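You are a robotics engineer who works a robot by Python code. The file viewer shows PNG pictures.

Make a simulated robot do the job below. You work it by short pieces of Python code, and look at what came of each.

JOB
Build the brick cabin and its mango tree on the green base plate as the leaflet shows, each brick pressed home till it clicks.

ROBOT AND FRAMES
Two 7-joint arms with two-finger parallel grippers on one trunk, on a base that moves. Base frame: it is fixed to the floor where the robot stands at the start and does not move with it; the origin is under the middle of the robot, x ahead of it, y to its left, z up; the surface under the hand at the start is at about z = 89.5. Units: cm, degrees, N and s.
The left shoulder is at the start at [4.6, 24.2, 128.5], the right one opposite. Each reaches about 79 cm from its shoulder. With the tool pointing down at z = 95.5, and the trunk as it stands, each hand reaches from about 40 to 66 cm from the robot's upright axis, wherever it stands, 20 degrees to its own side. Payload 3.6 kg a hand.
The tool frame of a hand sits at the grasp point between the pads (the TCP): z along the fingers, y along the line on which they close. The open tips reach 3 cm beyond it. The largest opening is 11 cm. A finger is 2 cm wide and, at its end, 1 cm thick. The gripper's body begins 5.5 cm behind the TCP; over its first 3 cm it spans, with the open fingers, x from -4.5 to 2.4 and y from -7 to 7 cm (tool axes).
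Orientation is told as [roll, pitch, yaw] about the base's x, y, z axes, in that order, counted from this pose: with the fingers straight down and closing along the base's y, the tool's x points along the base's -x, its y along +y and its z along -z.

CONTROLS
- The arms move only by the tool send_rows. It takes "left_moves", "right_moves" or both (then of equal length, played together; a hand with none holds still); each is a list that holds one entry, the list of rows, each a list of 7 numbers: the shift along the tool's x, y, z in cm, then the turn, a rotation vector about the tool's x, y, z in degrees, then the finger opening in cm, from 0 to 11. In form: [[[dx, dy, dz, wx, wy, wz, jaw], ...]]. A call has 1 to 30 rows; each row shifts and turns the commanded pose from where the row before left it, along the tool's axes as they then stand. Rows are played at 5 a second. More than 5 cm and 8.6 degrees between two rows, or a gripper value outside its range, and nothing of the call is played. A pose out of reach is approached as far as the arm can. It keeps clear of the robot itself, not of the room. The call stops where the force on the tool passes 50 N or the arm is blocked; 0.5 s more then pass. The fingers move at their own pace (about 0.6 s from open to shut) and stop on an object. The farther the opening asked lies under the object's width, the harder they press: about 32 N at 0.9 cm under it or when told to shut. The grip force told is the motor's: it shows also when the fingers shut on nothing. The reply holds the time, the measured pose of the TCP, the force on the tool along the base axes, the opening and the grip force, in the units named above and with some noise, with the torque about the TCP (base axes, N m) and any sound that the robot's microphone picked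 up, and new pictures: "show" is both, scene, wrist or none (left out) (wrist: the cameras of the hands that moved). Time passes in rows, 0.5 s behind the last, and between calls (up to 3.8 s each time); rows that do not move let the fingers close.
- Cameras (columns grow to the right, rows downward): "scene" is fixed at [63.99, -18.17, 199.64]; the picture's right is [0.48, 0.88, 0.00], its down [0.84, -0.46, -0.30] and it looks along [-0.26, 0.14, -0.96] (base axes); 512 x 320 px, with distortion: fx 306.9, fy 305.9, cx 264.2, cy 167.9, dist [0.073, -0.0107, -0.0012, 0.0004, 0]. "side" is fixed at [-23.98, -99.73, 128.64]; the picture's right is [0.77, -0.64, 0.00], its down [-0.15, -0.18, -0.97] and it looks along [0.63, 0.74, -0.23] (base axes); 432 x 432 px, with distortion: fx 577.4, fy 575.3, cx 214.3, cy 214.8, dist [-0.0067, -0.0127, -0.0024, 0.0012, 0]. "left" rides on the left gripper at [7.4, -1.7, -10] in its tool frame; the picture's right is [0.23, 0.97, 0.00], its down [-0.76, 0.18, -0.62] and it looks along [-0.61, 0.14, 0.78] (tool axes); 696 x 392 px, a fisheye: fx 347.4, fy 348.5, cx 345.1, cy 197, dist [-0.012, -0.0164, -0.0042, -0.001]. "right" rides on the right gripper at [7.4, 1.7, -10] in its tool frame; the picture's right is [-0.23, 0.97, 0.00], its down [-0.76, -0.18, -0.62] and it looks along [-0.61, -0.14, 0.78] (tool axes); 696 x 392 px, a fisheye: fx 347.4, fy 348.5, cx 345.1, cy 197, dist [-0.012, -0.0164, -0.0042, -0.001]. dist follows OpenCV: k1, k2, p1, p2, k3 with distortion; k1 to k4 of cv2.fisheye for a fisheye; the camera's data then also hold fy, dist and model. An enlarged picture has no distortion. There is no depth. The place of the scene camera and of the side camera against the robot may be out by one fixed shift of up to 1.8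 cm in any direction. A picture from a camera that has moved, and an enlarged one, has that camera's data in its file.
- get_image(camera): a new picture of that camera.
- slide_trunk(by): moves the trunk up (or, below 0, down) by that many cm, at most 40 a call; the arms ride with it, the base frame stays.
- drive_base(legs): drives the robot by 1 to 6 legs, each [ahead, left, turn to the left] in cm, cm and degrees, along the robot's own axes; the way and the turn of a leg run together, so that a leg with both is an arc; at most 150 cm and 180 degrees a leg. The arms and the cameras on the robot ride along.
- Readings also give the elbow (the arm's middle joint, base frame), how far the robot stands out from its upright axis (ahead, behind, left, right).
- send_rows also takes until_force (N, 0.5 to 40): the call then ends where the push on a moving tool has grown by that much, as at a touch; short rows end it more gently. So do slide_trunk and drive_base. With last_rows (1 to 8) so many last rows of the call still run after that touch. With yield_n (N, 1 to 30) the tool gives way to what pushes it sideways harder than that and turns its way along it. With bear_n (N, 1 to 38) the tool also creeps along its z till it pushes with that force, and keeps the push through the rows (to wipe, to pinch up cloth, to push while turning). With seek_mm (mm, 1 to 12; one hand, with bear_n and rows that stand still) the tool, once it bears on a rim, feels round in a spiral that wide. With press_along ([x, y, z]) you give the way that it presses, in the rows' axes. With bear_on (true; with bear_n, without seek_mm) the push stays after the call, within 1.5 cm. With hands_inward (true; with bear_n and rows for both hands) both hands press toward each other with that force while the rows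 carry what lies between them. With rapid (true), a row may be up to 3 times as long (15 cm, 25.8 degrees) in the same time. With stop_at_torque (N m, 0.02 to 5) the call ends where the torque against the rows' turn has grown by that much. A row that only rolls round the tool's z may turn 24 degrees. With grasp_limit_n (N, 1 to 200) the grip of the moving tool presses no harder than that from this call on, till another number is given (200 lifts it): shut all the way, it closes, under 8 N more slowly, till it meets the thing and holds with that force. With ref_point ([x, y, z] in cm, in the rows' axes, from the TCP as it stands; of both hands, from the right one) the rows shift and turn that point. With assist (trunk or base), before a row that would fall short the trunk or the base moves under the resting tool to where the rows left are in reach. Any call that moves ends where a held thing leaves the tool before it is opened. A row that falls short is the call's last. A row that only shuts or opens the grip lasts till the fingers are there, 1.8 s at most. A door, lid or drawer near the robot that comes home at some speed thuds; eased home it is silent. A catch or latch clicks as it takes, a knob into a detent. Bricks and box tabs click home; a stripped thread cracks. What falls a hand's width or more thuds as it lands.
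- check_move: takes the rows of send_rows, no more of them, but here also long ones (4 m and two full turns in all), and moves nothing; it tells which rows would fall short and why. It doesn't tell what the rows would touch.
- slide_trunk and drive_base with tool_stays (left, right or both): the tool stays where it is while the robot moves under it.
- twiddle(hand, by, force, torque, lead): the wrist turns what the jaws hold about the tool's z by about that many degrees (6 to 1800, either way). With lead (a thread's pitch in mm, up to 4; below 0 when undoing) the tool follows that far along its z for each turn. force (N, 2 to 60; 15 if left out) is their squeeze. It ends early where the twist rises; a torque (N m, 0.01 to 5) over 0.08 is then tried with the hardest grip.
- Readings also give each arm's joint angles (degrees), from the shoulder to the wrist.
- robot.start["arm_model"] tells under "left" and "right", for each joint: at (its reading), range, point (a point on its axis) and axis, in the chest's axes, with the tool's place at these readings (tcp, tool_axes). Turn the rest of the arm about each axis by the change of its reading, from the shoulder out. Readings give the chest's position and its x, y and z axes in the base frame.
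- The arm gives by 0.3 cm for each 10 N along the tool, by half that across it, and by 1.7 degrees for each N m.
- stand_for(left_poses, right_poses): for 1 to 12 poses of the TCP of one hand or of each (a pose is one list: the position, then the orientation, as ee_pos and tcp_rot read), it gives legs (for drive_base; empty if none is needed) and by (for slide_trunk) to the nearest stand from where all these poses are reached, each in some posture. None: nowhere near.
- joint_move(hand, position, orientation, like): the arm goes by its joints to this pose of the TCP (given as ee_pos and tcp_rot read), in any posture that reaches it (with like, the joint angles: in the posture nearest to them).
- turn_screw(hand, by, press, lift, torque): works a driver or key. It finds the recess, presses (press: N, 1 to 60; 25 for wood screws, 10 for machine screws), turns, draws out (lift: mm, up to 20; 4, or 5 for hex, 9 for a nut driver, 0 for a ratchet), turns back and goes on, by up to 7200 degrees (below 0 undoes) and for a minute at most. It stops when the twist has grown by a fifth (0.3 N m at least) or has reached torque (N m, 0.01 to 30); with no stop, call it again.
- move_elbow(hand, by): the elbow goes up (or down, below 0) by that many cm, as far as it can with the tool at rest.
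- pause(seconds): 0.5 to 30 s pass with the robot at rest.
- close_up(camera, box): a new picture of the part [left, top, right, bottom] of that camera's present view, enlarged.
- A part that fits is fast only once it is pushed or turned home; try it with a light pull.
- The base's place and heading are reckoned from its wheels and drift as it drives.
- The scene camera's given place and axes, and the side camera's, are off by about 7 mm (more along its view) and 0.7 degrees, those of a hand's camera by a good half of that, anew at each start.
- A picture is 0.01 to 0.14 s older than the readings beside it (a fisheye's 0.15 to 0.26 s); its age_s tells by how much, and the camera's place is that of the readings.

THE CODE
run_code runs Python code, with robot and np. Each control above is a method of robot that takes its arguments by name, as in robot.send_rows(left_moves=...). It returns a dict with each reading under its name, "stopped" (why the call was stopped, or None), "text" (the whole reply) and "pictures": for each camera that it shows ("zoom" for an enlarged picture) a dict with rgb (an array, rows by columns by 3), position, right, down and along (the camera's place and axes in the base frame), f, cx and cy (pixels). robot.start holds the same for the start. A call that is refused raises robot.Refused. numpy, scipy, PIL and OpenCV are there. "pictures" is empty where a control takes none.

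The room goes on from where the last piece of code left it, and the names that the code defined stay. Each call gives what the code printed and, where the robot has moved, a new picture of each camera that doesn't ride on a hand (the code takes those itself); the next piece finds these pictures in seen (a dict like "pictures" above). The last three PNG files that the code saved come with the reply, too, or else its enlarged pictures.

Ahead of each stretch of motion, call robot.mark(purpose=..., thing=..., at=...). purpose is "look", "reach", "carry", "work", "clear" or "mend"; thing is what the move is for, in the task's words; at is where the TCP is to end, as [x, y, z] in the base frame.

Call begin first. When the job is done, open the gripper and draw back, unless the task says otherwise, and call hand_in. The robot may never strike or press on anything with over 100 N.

Request:
begin()

```text
The code runs in /workdir/runs/start0.
clock: 0.0
left_ee_pos: [34.85, -2.4, 116.94]
left_tcp_rot: [0.0, -0.1, 0.0]
left_force: [0.2, 0.6, -0.6]
left_moment: [-0.02, 0.01, 0.0]
left_finger_gap: 11.01
left_grip_force: 0.0
left_joint angles: [109.1, 9.7, -91.0, 105.9, 138.1, -105.9, 129.4]
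left_elbow: [34.85, 26.39, 136.53]
right_ee_pos: [39.18, -39.68, 121.07]
right_tcp_rot: [0.0, 0.0, 0.0]
right_force: [-0.1, 0.7, -0.6]
right_moment: [0.0, 0.0, 0.02]
right_finger_gap: 11.02
right_grip_force: 0.0
right_joint angles: [93.1, 73.6, -66.8, 108.9, 154.5, -144.4, 93.9]
right_elbow: [15.92, -53.45, 129.56]
trunk travel left (down, up): [-40.0, 36.3]
robot x, y, heading: [0.04, 0.15, 0.0]
stands out: [44.3, 27.0, 31.7, 60.3]
chest position: [2.68, 0.05, 128.68]
chest axes: [[0.9973, 0.0, -0.0733], [0.0, 1.0, 0.0002], [0.0733, -0.0002, 0.9973]]
at 0 s; pictures: scene, side
```

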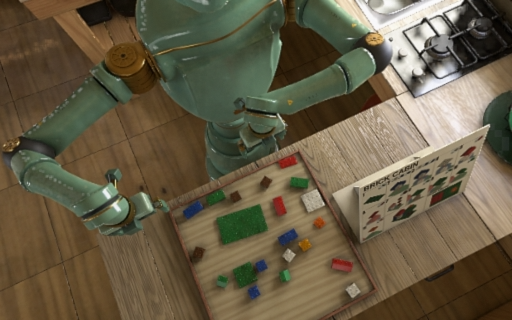

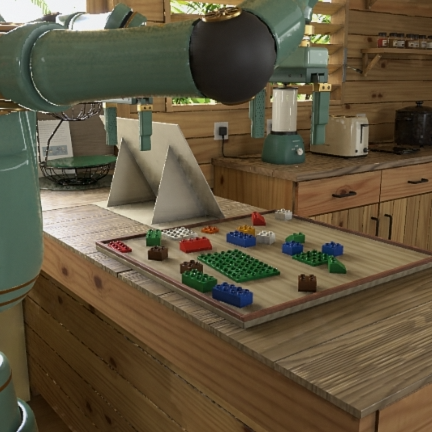

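```python
from PIL import Image
import cv2
def save(p,name):
    Image.fromarray(np.asarray(p['rgb']).astype(np.uint8)).save(name)
r=robot.close_up(camera='scene',box=[340,115,500,250]); save(r['pictures']['zoom'],'leaf.png')
print(r['text']); print({k:v for k,v in r['pictures']['zoom'].items() if k!='rgb'}, r['pictures']['zoom']['rgb'].shape)
r=robot.close_up(camera='scene',box=[160,140,380,320]); save(r['pictures']['zoom'],'tray.png')
print(robot.start.keys())
print(robot.start['arm_model'])
```

```text
2.38 times; it has an f, cx and cy of its own
{'position': array([ 63.99, -18.17, 199.64]), 'right': array([0.4812, 0.8766, 0.    ]), 'down': array([ 0.8376, -0.4598, -0.2951]), 'along': array([-0.2587,  0.142 , -0.9555]), 'f': 730.8, 'cx': -104.1, 'cy': 125.3, 'age_s': 0.085} (320, 512, 3)
dict_keys(['stopped', 'text', 'clock', 'left_ee_pos', 'left_tcp_rot', 'left_force', 'left_moment', 'left_finger_gap', 'left_grip_force', 'left_joint angles', 'left_elbow', 'right_ee_pos', 'right_tcp_rot', 'right_force', 'right_moment', 'right_finger_gap', 'right_grip_force', 'right_joint angles', 'right_elbow', 'trunk travel left (down, up)', 'robot x, y, heading', 'stands out', 'chest position', 'chest axes', 'pictures', 'arm_model'])
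{'left': {'at': [109.09, 9.65, -91.03, 105.9, 138.06, -105.93, 129.36], 'range': [[-66.0, 170.0], [-23.0, 147.0], [-147.0, 147.0], [2.0, 144.0], [-164.0, 164.0], [-164.0, 164.0], [-172.0, 172.0]], 'point': [[1.94, 17.39, 0.02], [1.94, 24.2, 0.02], [10.66, 25.77, 3.04], [31.48, 26.56, 10.2], [33.33, 17.08, 10.66], [31.43, -2.39, 9.65], [31.84, -2.39, 4.16]], 'axis': [[0.0, -1.0, 0.0002], [-0.3275, 0.0002, 0.9449], [-0.9315, -0.1677, -0.3228], [0.3246, 0.0175, -0.9457], [0.0972, 0.9939, 0.0518], [-0.705, 0.5488, 0.4493], [-0.0739, 0.0, 0.9973]], 'slides': [False, False, False, False, False, False, False], 'tcp': [32.83, -2.39, -9.3], 'tool_axes': [[-0.9973, -0.0006, -0.0739], [-0.0006, 1.0, 0.0], [0.0739, 0.0, -0.9973]]}, 'right': {'at': [93.11, 73.61, -66.78, 108.94, 154.52, -144.37, 93.93], 'range': [[-66.0, 170.0], [-23.0, 147.0], [-147.0, 147.0], [2.0, 144.0], [-164.0, 164.0], [-164.0, 164.0], [-172.0, 172.0]], 'point': [[1.94, -17.34, 0.03], [1.94, -24.15, 0.03], [4.58, -33.12, 0.17], [13.24, -53.32, 1.8], [21.47, -50.59, 6.07], [35.59, -39.69, 14.15], [35.99, -39.69, 8.67]], 'axis': [[0.0, -1.0, 0.0002], [0.0546, -0.0002, -0.9985], [0.2817, -0.9594, 0.0156], [-0.4279, -0.1111, 0.897], [0.7209, 0.5567, 0.4128], [0.8981, 0.0586, -0.4358], [0.073, -0.0003, -0.9973]], 'slides': [False, False, False, False, False, False, False], 'tcp': [36.97, -39.7, -4.8], 'tool_axes': [[-0.9973, 0.0007, -0.073], [0.0008, 1.0, -0.0003], [0.073, -0.0003, -0.9973]]}}
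at 0 s; pictures: leaf.png, tray.png
```

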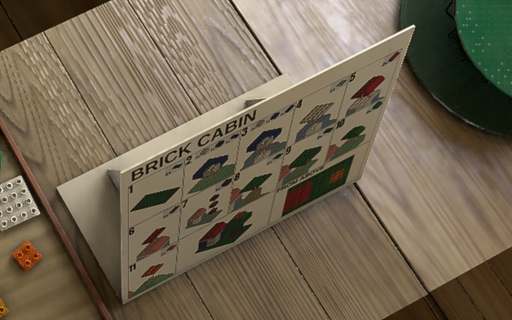

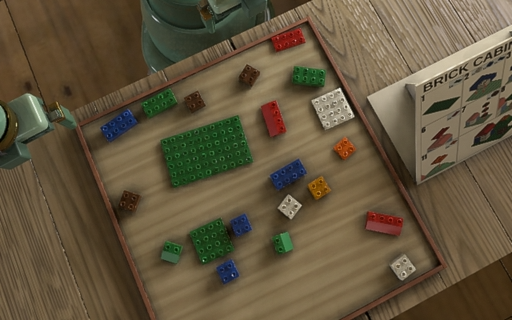

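```python
def zoom(cam,box,name=None,up=2):
    r=robot.close_up(camera=cam,box=box); p=r['pictures']['zoom']
    if name:
        im=Image.fromarray(np.asarray(p['rgb']).astype(np.uint8)); im=im.resize((im.width*up,im.height*up),Image.LANCZOS); im.save(name)
    return p
a=zoom('scene',[355,175,435,245],'l1.png')
b=zoom('scene',[405,150,490,205],'l2.png')
c=zoom('scene',[385,185,465,235],'l3.png')
print(a['f'],b['f'],c['f'])
```

```text
1413.0 1808.2 1979.6
at 0 s; pictures: l1.png, l2.png, l3.png
```

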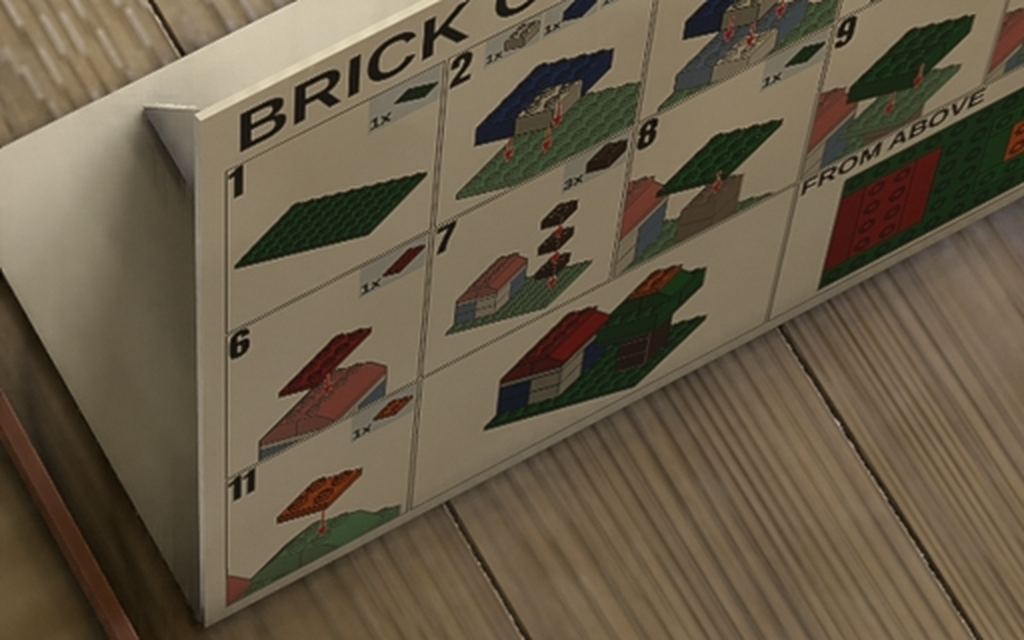

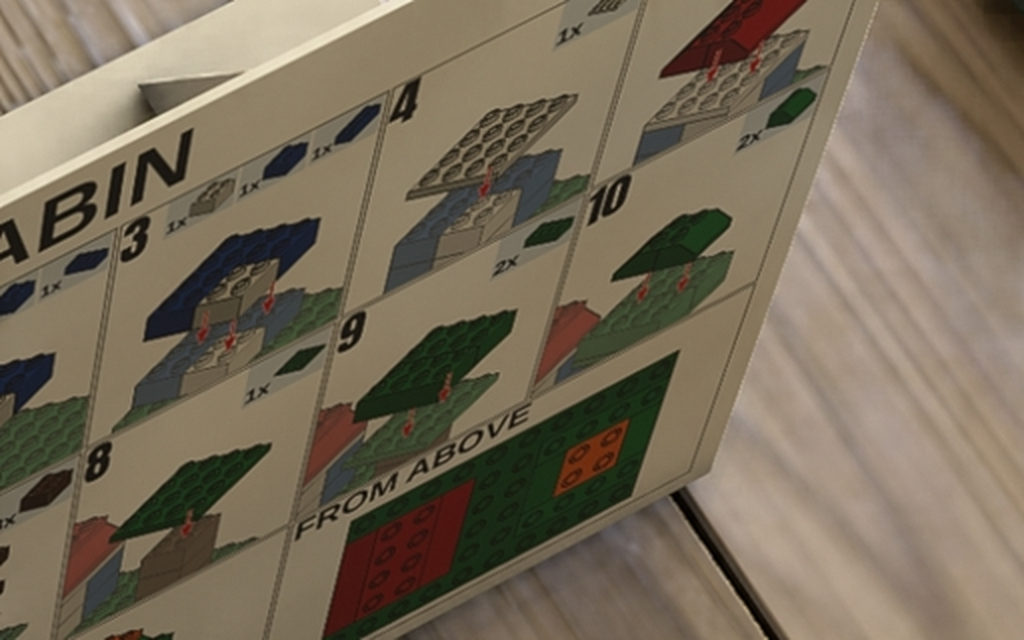

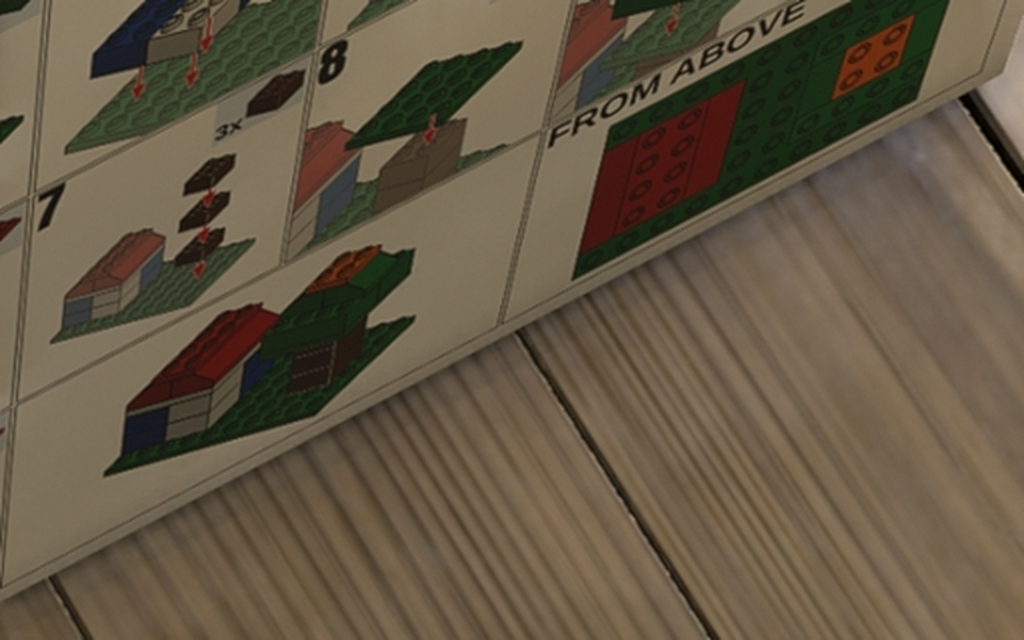

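```python
def K(p): return np.array([[p['f'],0,p['cx']],[0,p['f'],p['cy']],[0,0,1.]])
K0=np.array([[730.8,0,-104.1],[0,730.8,125.3],[0,0,1]])
src=np.array([[122,170],[415,25],[358,186],[125,302]],float)
n=(np.linalg.inv(K0)@np.c_[src,np.ones(4)].T).T[:,:2]
W,Hh=2400,1700
H=cv2.getPerspectiveTransform(np.float32([[0,0],[W,0],[W,Hh],[0,Hh]]),np.float32(n*1000))
H=np.diag([1e-3,1e-3,1])@H
tiles=[]
for x0 in range(350,480,25):
    for y0 in range(120,240,18):
        p=zoom('scene',[x0,y0,x0+48,y0+30]); tiles.append(p)
print(tiles[0]['f'],len(tiles))
def mosaic(tiles,H,W,Hh):
    acc=np.zeros((Hh,W,3),np.float32); wt=np.zeros((Hh,W),np.float32)
    for p in tiles:
        M=K(p)@H
        im=np.asarray(p['rgb']).astype(np.float32)
        h,w=im.shape[:2]
        m=np.outer(np.hanning(h),np.hanning(w)).astype(np.float32)
        a=cv2.warpPerspective(im,M,(W,Hh),flags=cv2.WARP_INVERSE_MAP|cv2.INTER_CUBIC)
        b=cv2.warpPerspective(m,M,(W,Hh),flags=cv2.WARP_INVERSE_MAP|cv2.INTER_LINEAR)
        acc+=a*b[...,None]; wt+=b
    return acc/np.maximum(wt,1e-6)[...,None]
LF=mosaic(tiles,H,W,Hh)
LF8=np.clip((LF/255)**0.8*255*1.25,0,255).astype(np.uint8)
Image.fromarray(LF8).resize((1600,1133),Image.LANCZOS).save('leaf_flat.png')
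```

```text
Traceback (most recent call last):
  File "code3", line 12, in <module>
    p=zoom('scene',[x0,y0,x0+48,y0+30]); tiles.append(p)
  File "code2", line 3, in zoom
    r=robot.close_up(camera=cam,box=box); p=r['pictures']['zoom']
Refused: 523 is not a number from 0 to 512
at 0 s; pictures: 039_zoom.png, 040_zoom.png, 041_zoom.png
```

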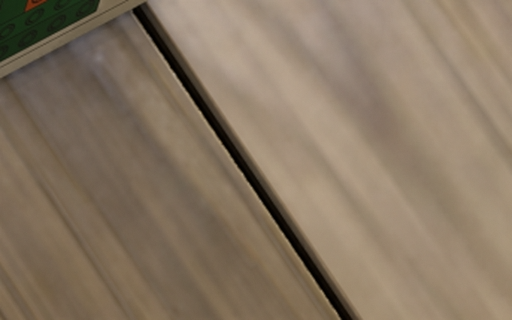

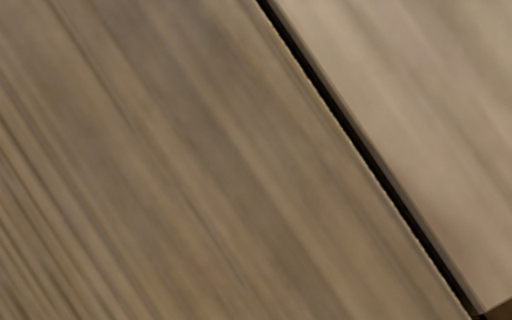

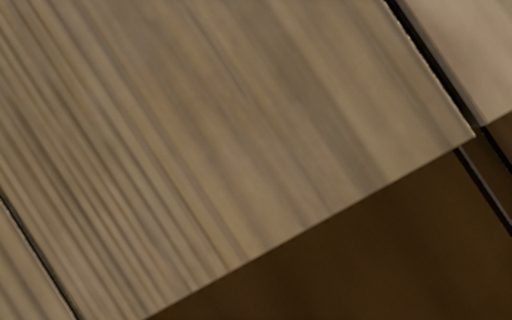

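```python
for y0 in range(115,200,18):
    tiles.append(zoom('scene',[460,y0,508,y0+30]))
for y0 in range(170,230,18):
    tiles.append(zoom('scene',[335,y0,383,y0+30]))
print(tiles[0]['f'],len(tiles))
def mosaic(tiles,H,W,Hh):
    acc=np.zeros((Hh,W,3),np.float32); wt=np.zeros((Hh,W),np.float32)
    for p in tiles:
        M=K(p)@H
        im=np.asarray(p['rgb']).astype(np.float32)
        h,w=im.shape[:2]
        m=np.outer(np.hanning(h),np.hanning(w)).astype(np.float32)
        a=cv2.warpPerspective(im,M,(W,Hh),flags=cv2.WARP_INVERSE_MAP|cv2.INTER_CUBIC)
        b=cv2.warpPerspective(m,M,(W,Hh),flags=cv2.WARP_INVERSE_MAP|cv2.INTER_LINEAR)
        acc+=a*b[...,None]; wt+=b
    return acc/np.maximum(wt,1e-6)[...,None]
LF=mosaic(tiles,H,W,Hh)
LF8=np.clip((np.clip(LF,0,255)/255)**0.8*255*1.25,0,255).astype(np.uint8)
Image.fromarray(LF8).resize((1600,1133),Image.LANCZOS).save('leaf_flat.png')
```

```text
3277.5 44
at 0 s; pictures: leaf_flat.png
```

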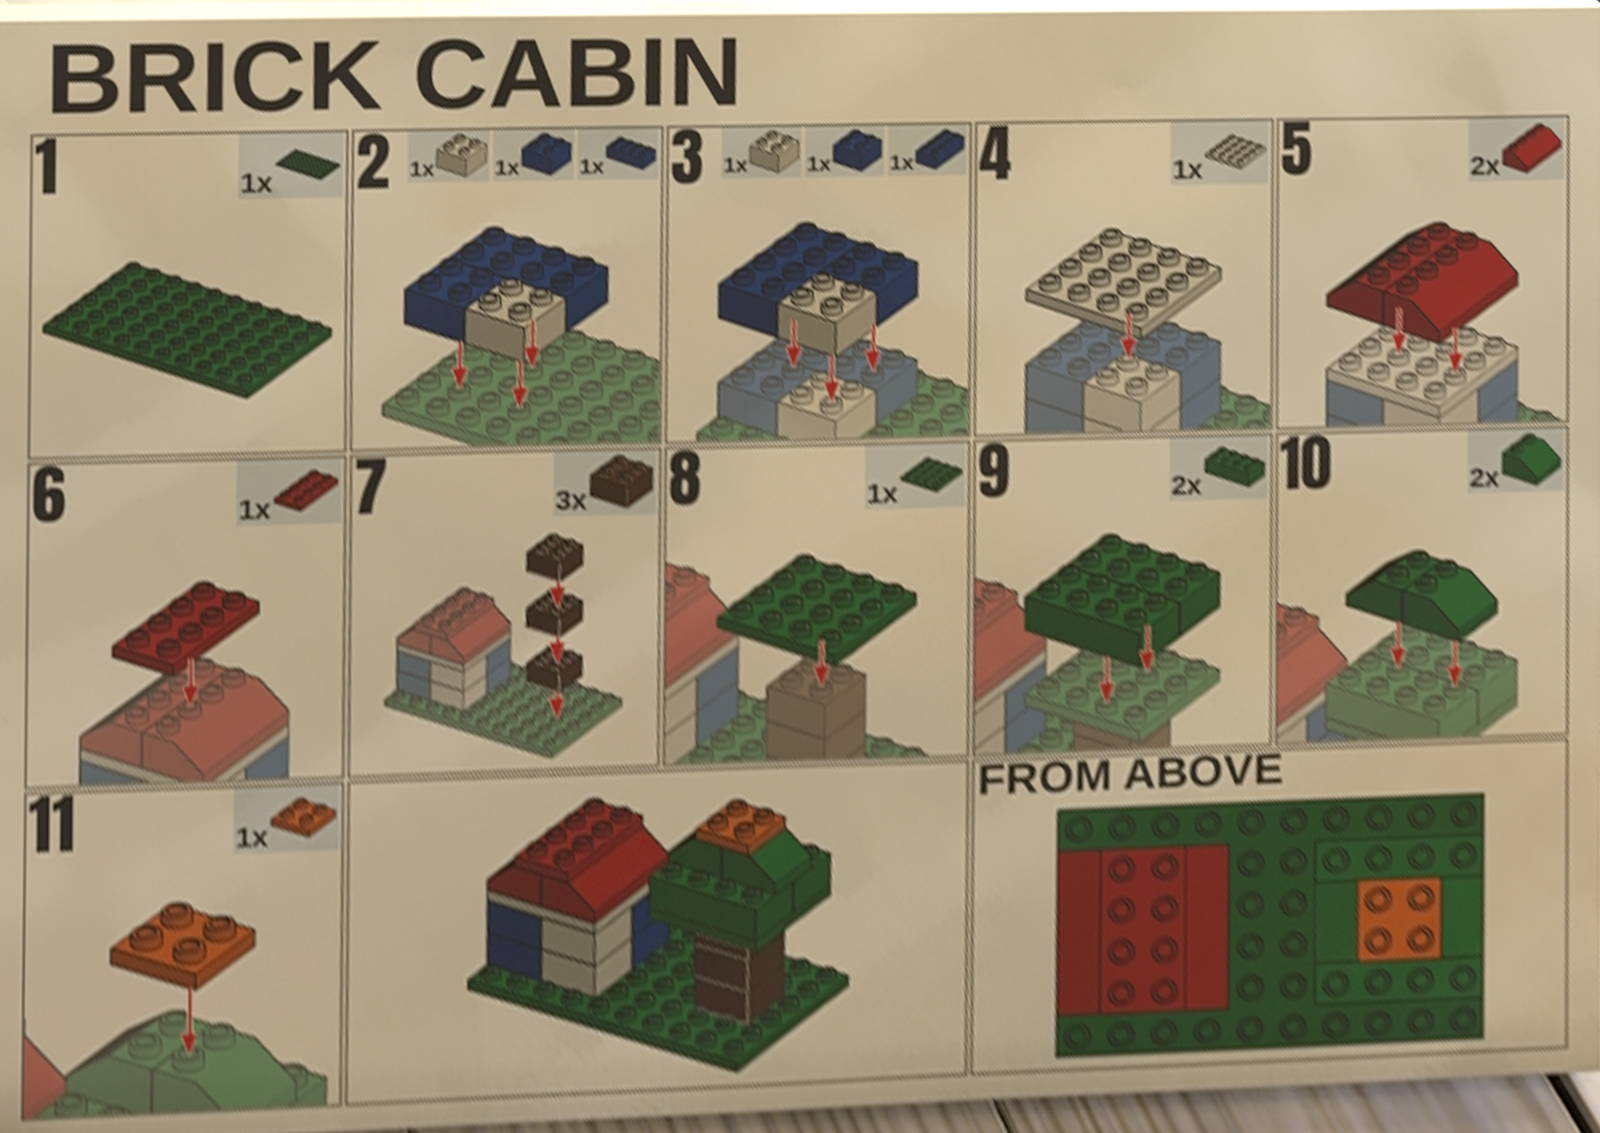

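```python
im=Image.fromarray(LF8)
im.crop((520,180,1470,680)).resize((1900,1000),Image.LANCZOS).save('s23.png')
im.crop((1440,180,2380,1130)).resize((1500,1516),Image.LANCZOS).save('s45.png')
im.crop((520,660,1470,1680)).resize((1400,1503),Image.LANCZOS).save('s78.png')
```

```text
at 0 s; pictures: s23.png, s45.png, s78.png
```

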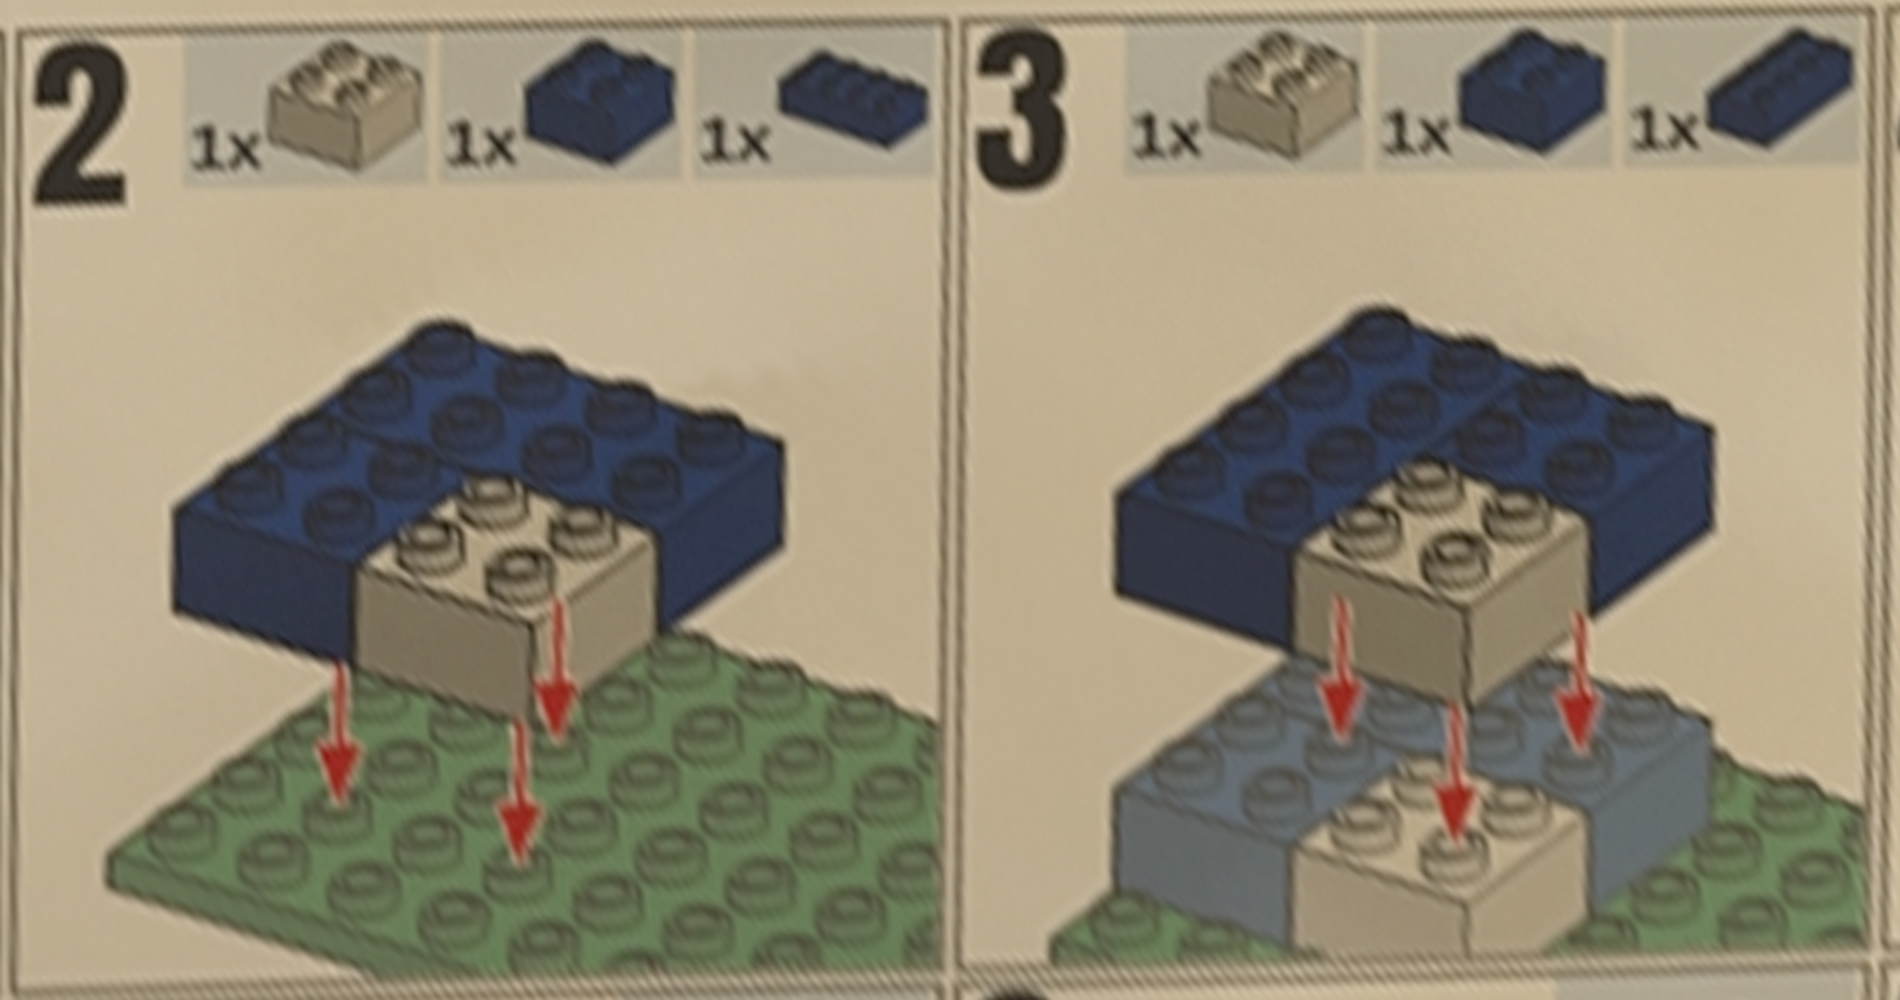

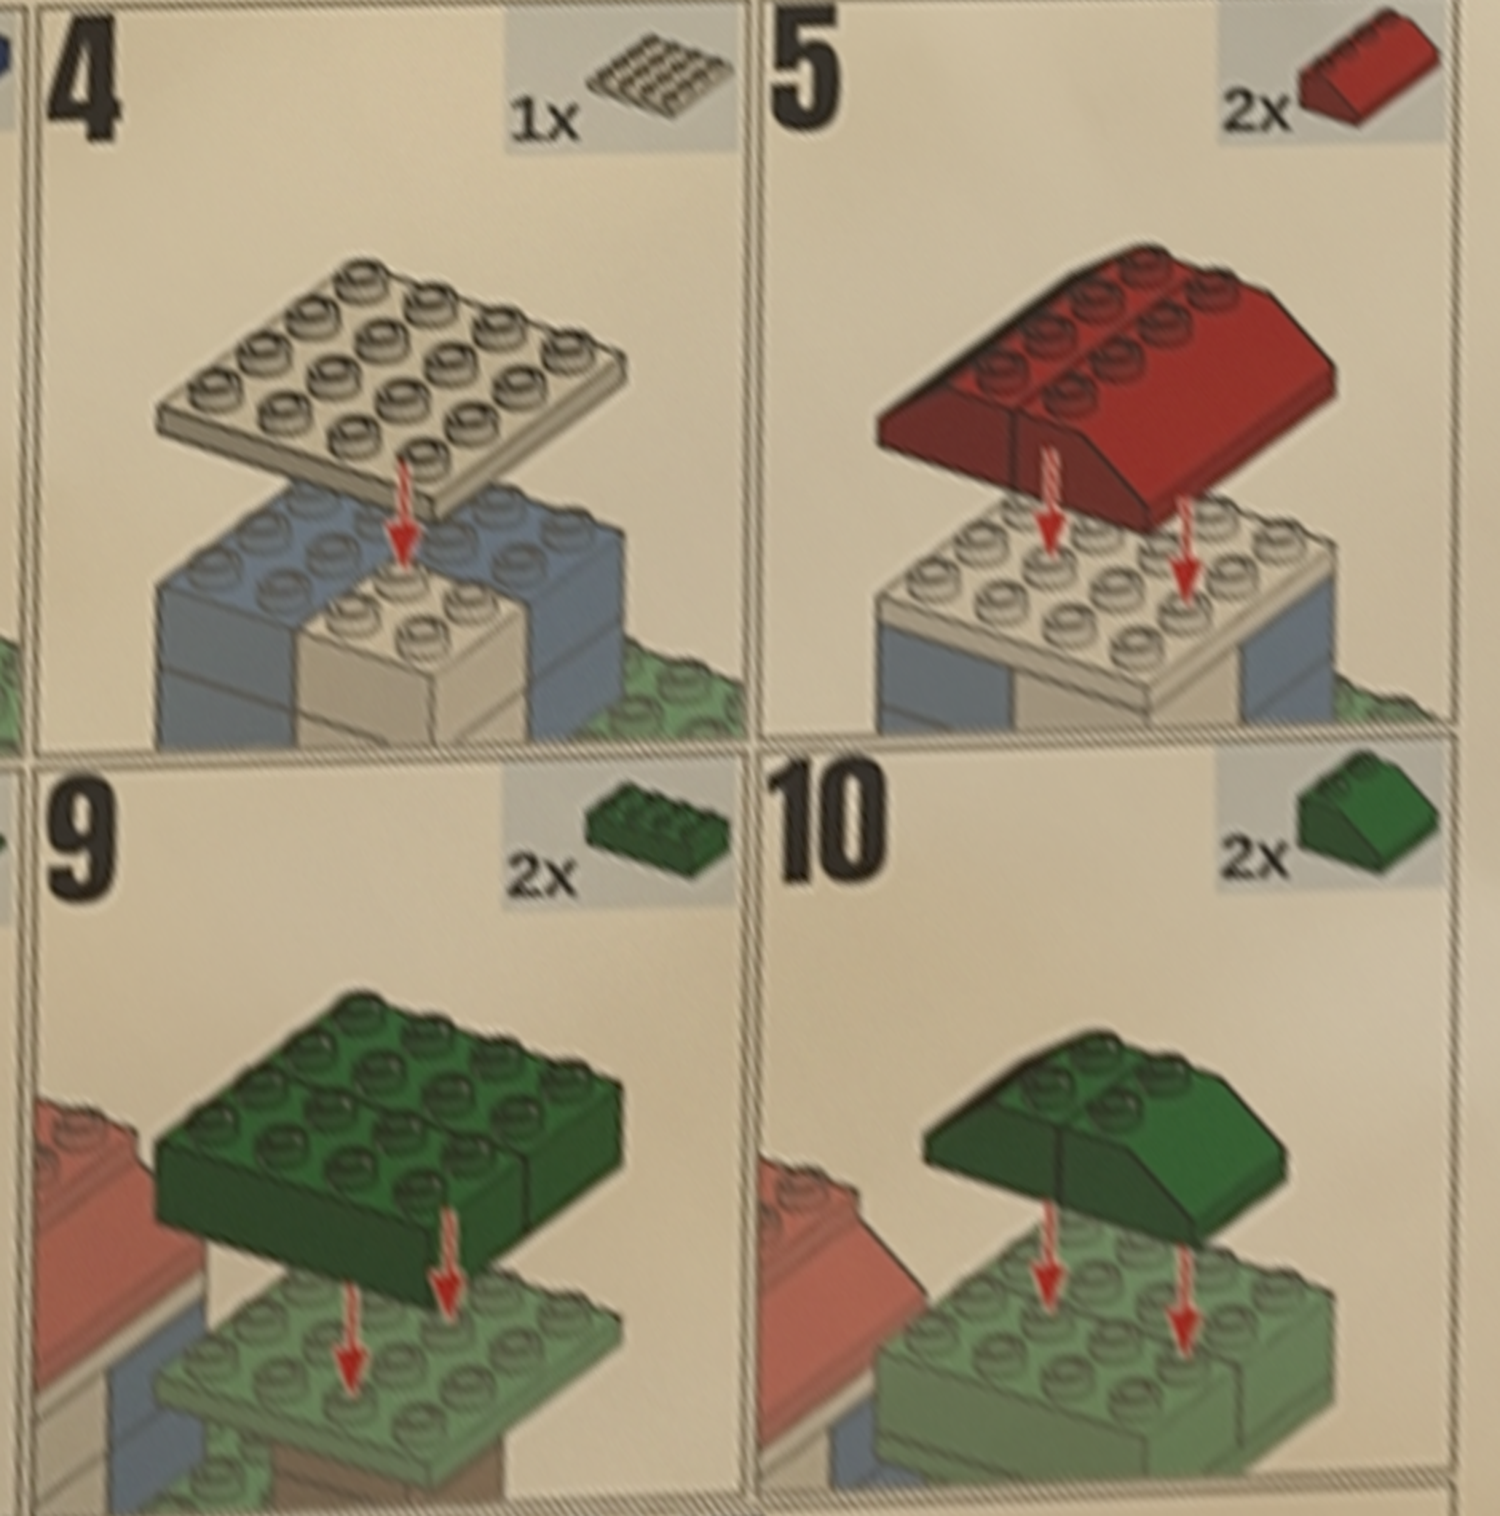

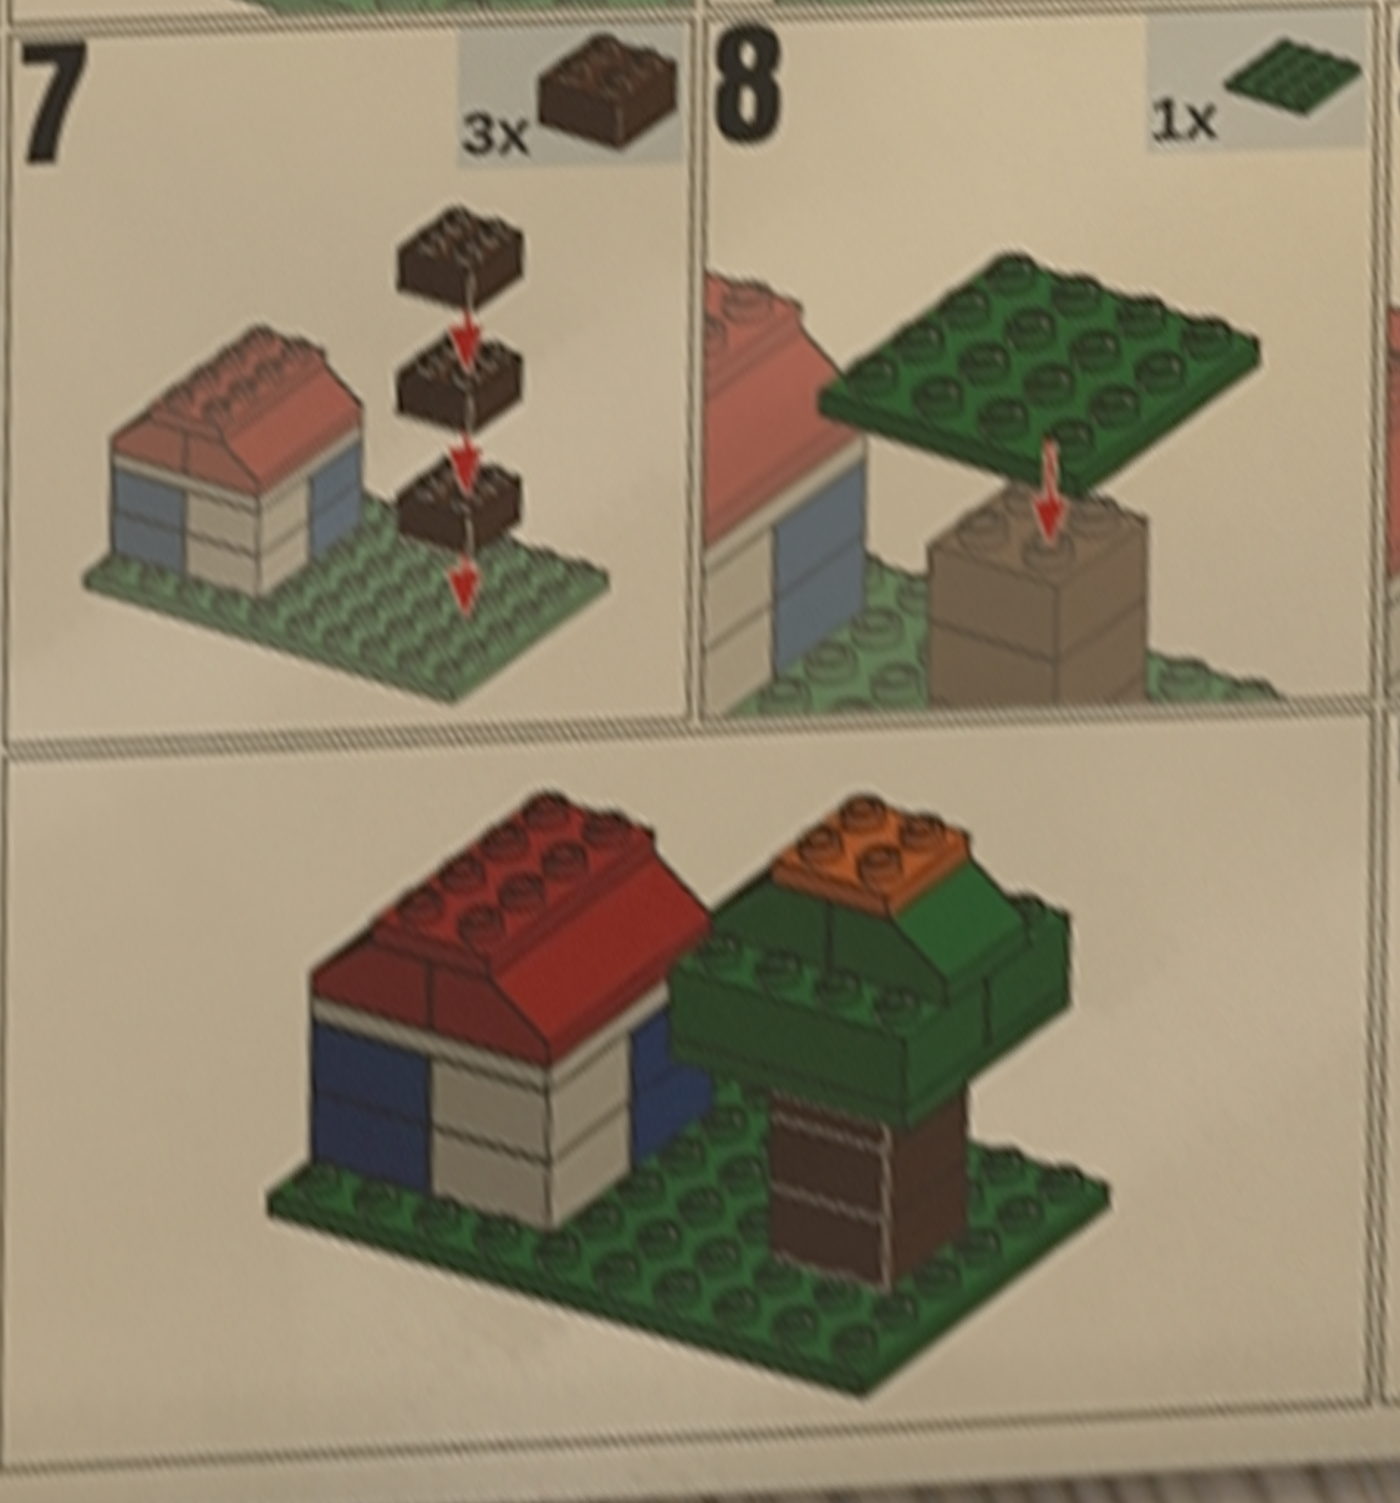

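```python
def Rm(p): return np.array([p['right'],p['down'],p['along']],float)
def Hplane(p,x0,y0,s,z):
    # image pixel (u,v): u -> -y (right of robot), v -> -x  (robot's view from above)
    A=np.array([[0,-1/s,x0],[-1/s,0,y0],[0,0,z]],float)
    A[:,2]-=np.array(p['position'])
    return Rm(p)@A
ttiles=[]
for x0 in range(160,350,36):
    for y0 in range(140,290,24):
        y0=min(y0,275)
        ttiles.append(zoom('scene',[x0,y0,x0+72,y0+45]))
s=25
Ht=Hplane(ttiles[0],85,20,s,91.5)
T=mosaic(ttiles,Ht,65*s,60*s)
T8=np.clip((np.clip(T,0,255)/255)**0.7*255*1.15,0,255).astype(np.uint8).copy()
for x in range(30,86,5):
    cv2.line(T8,(0,(85-x)*s),(20,(85-x)*s),(255,255,0),2); cv2.putText(T8,str(x),(22,(85-x)*s+5),0,0.6,(255,255,0),2)
for y in range(-45,21,5):
    cv2.line(T8,((20-y)*s,0),((20-y)*s,20),(255,255,0),2); cv2.putText(T8,str(y),((20-y)*s-12,40),0,0.6,(255,255,0),2)
Image.fromarray(T8).save('top.png')
p=zoom('side',[90,195,260,330],'side1.png',3); p=zoom('side',[200,195,370,330],'side2.png',3)
```

```text
at 0 s; pictures: top.png, side1.png, side2.png
```

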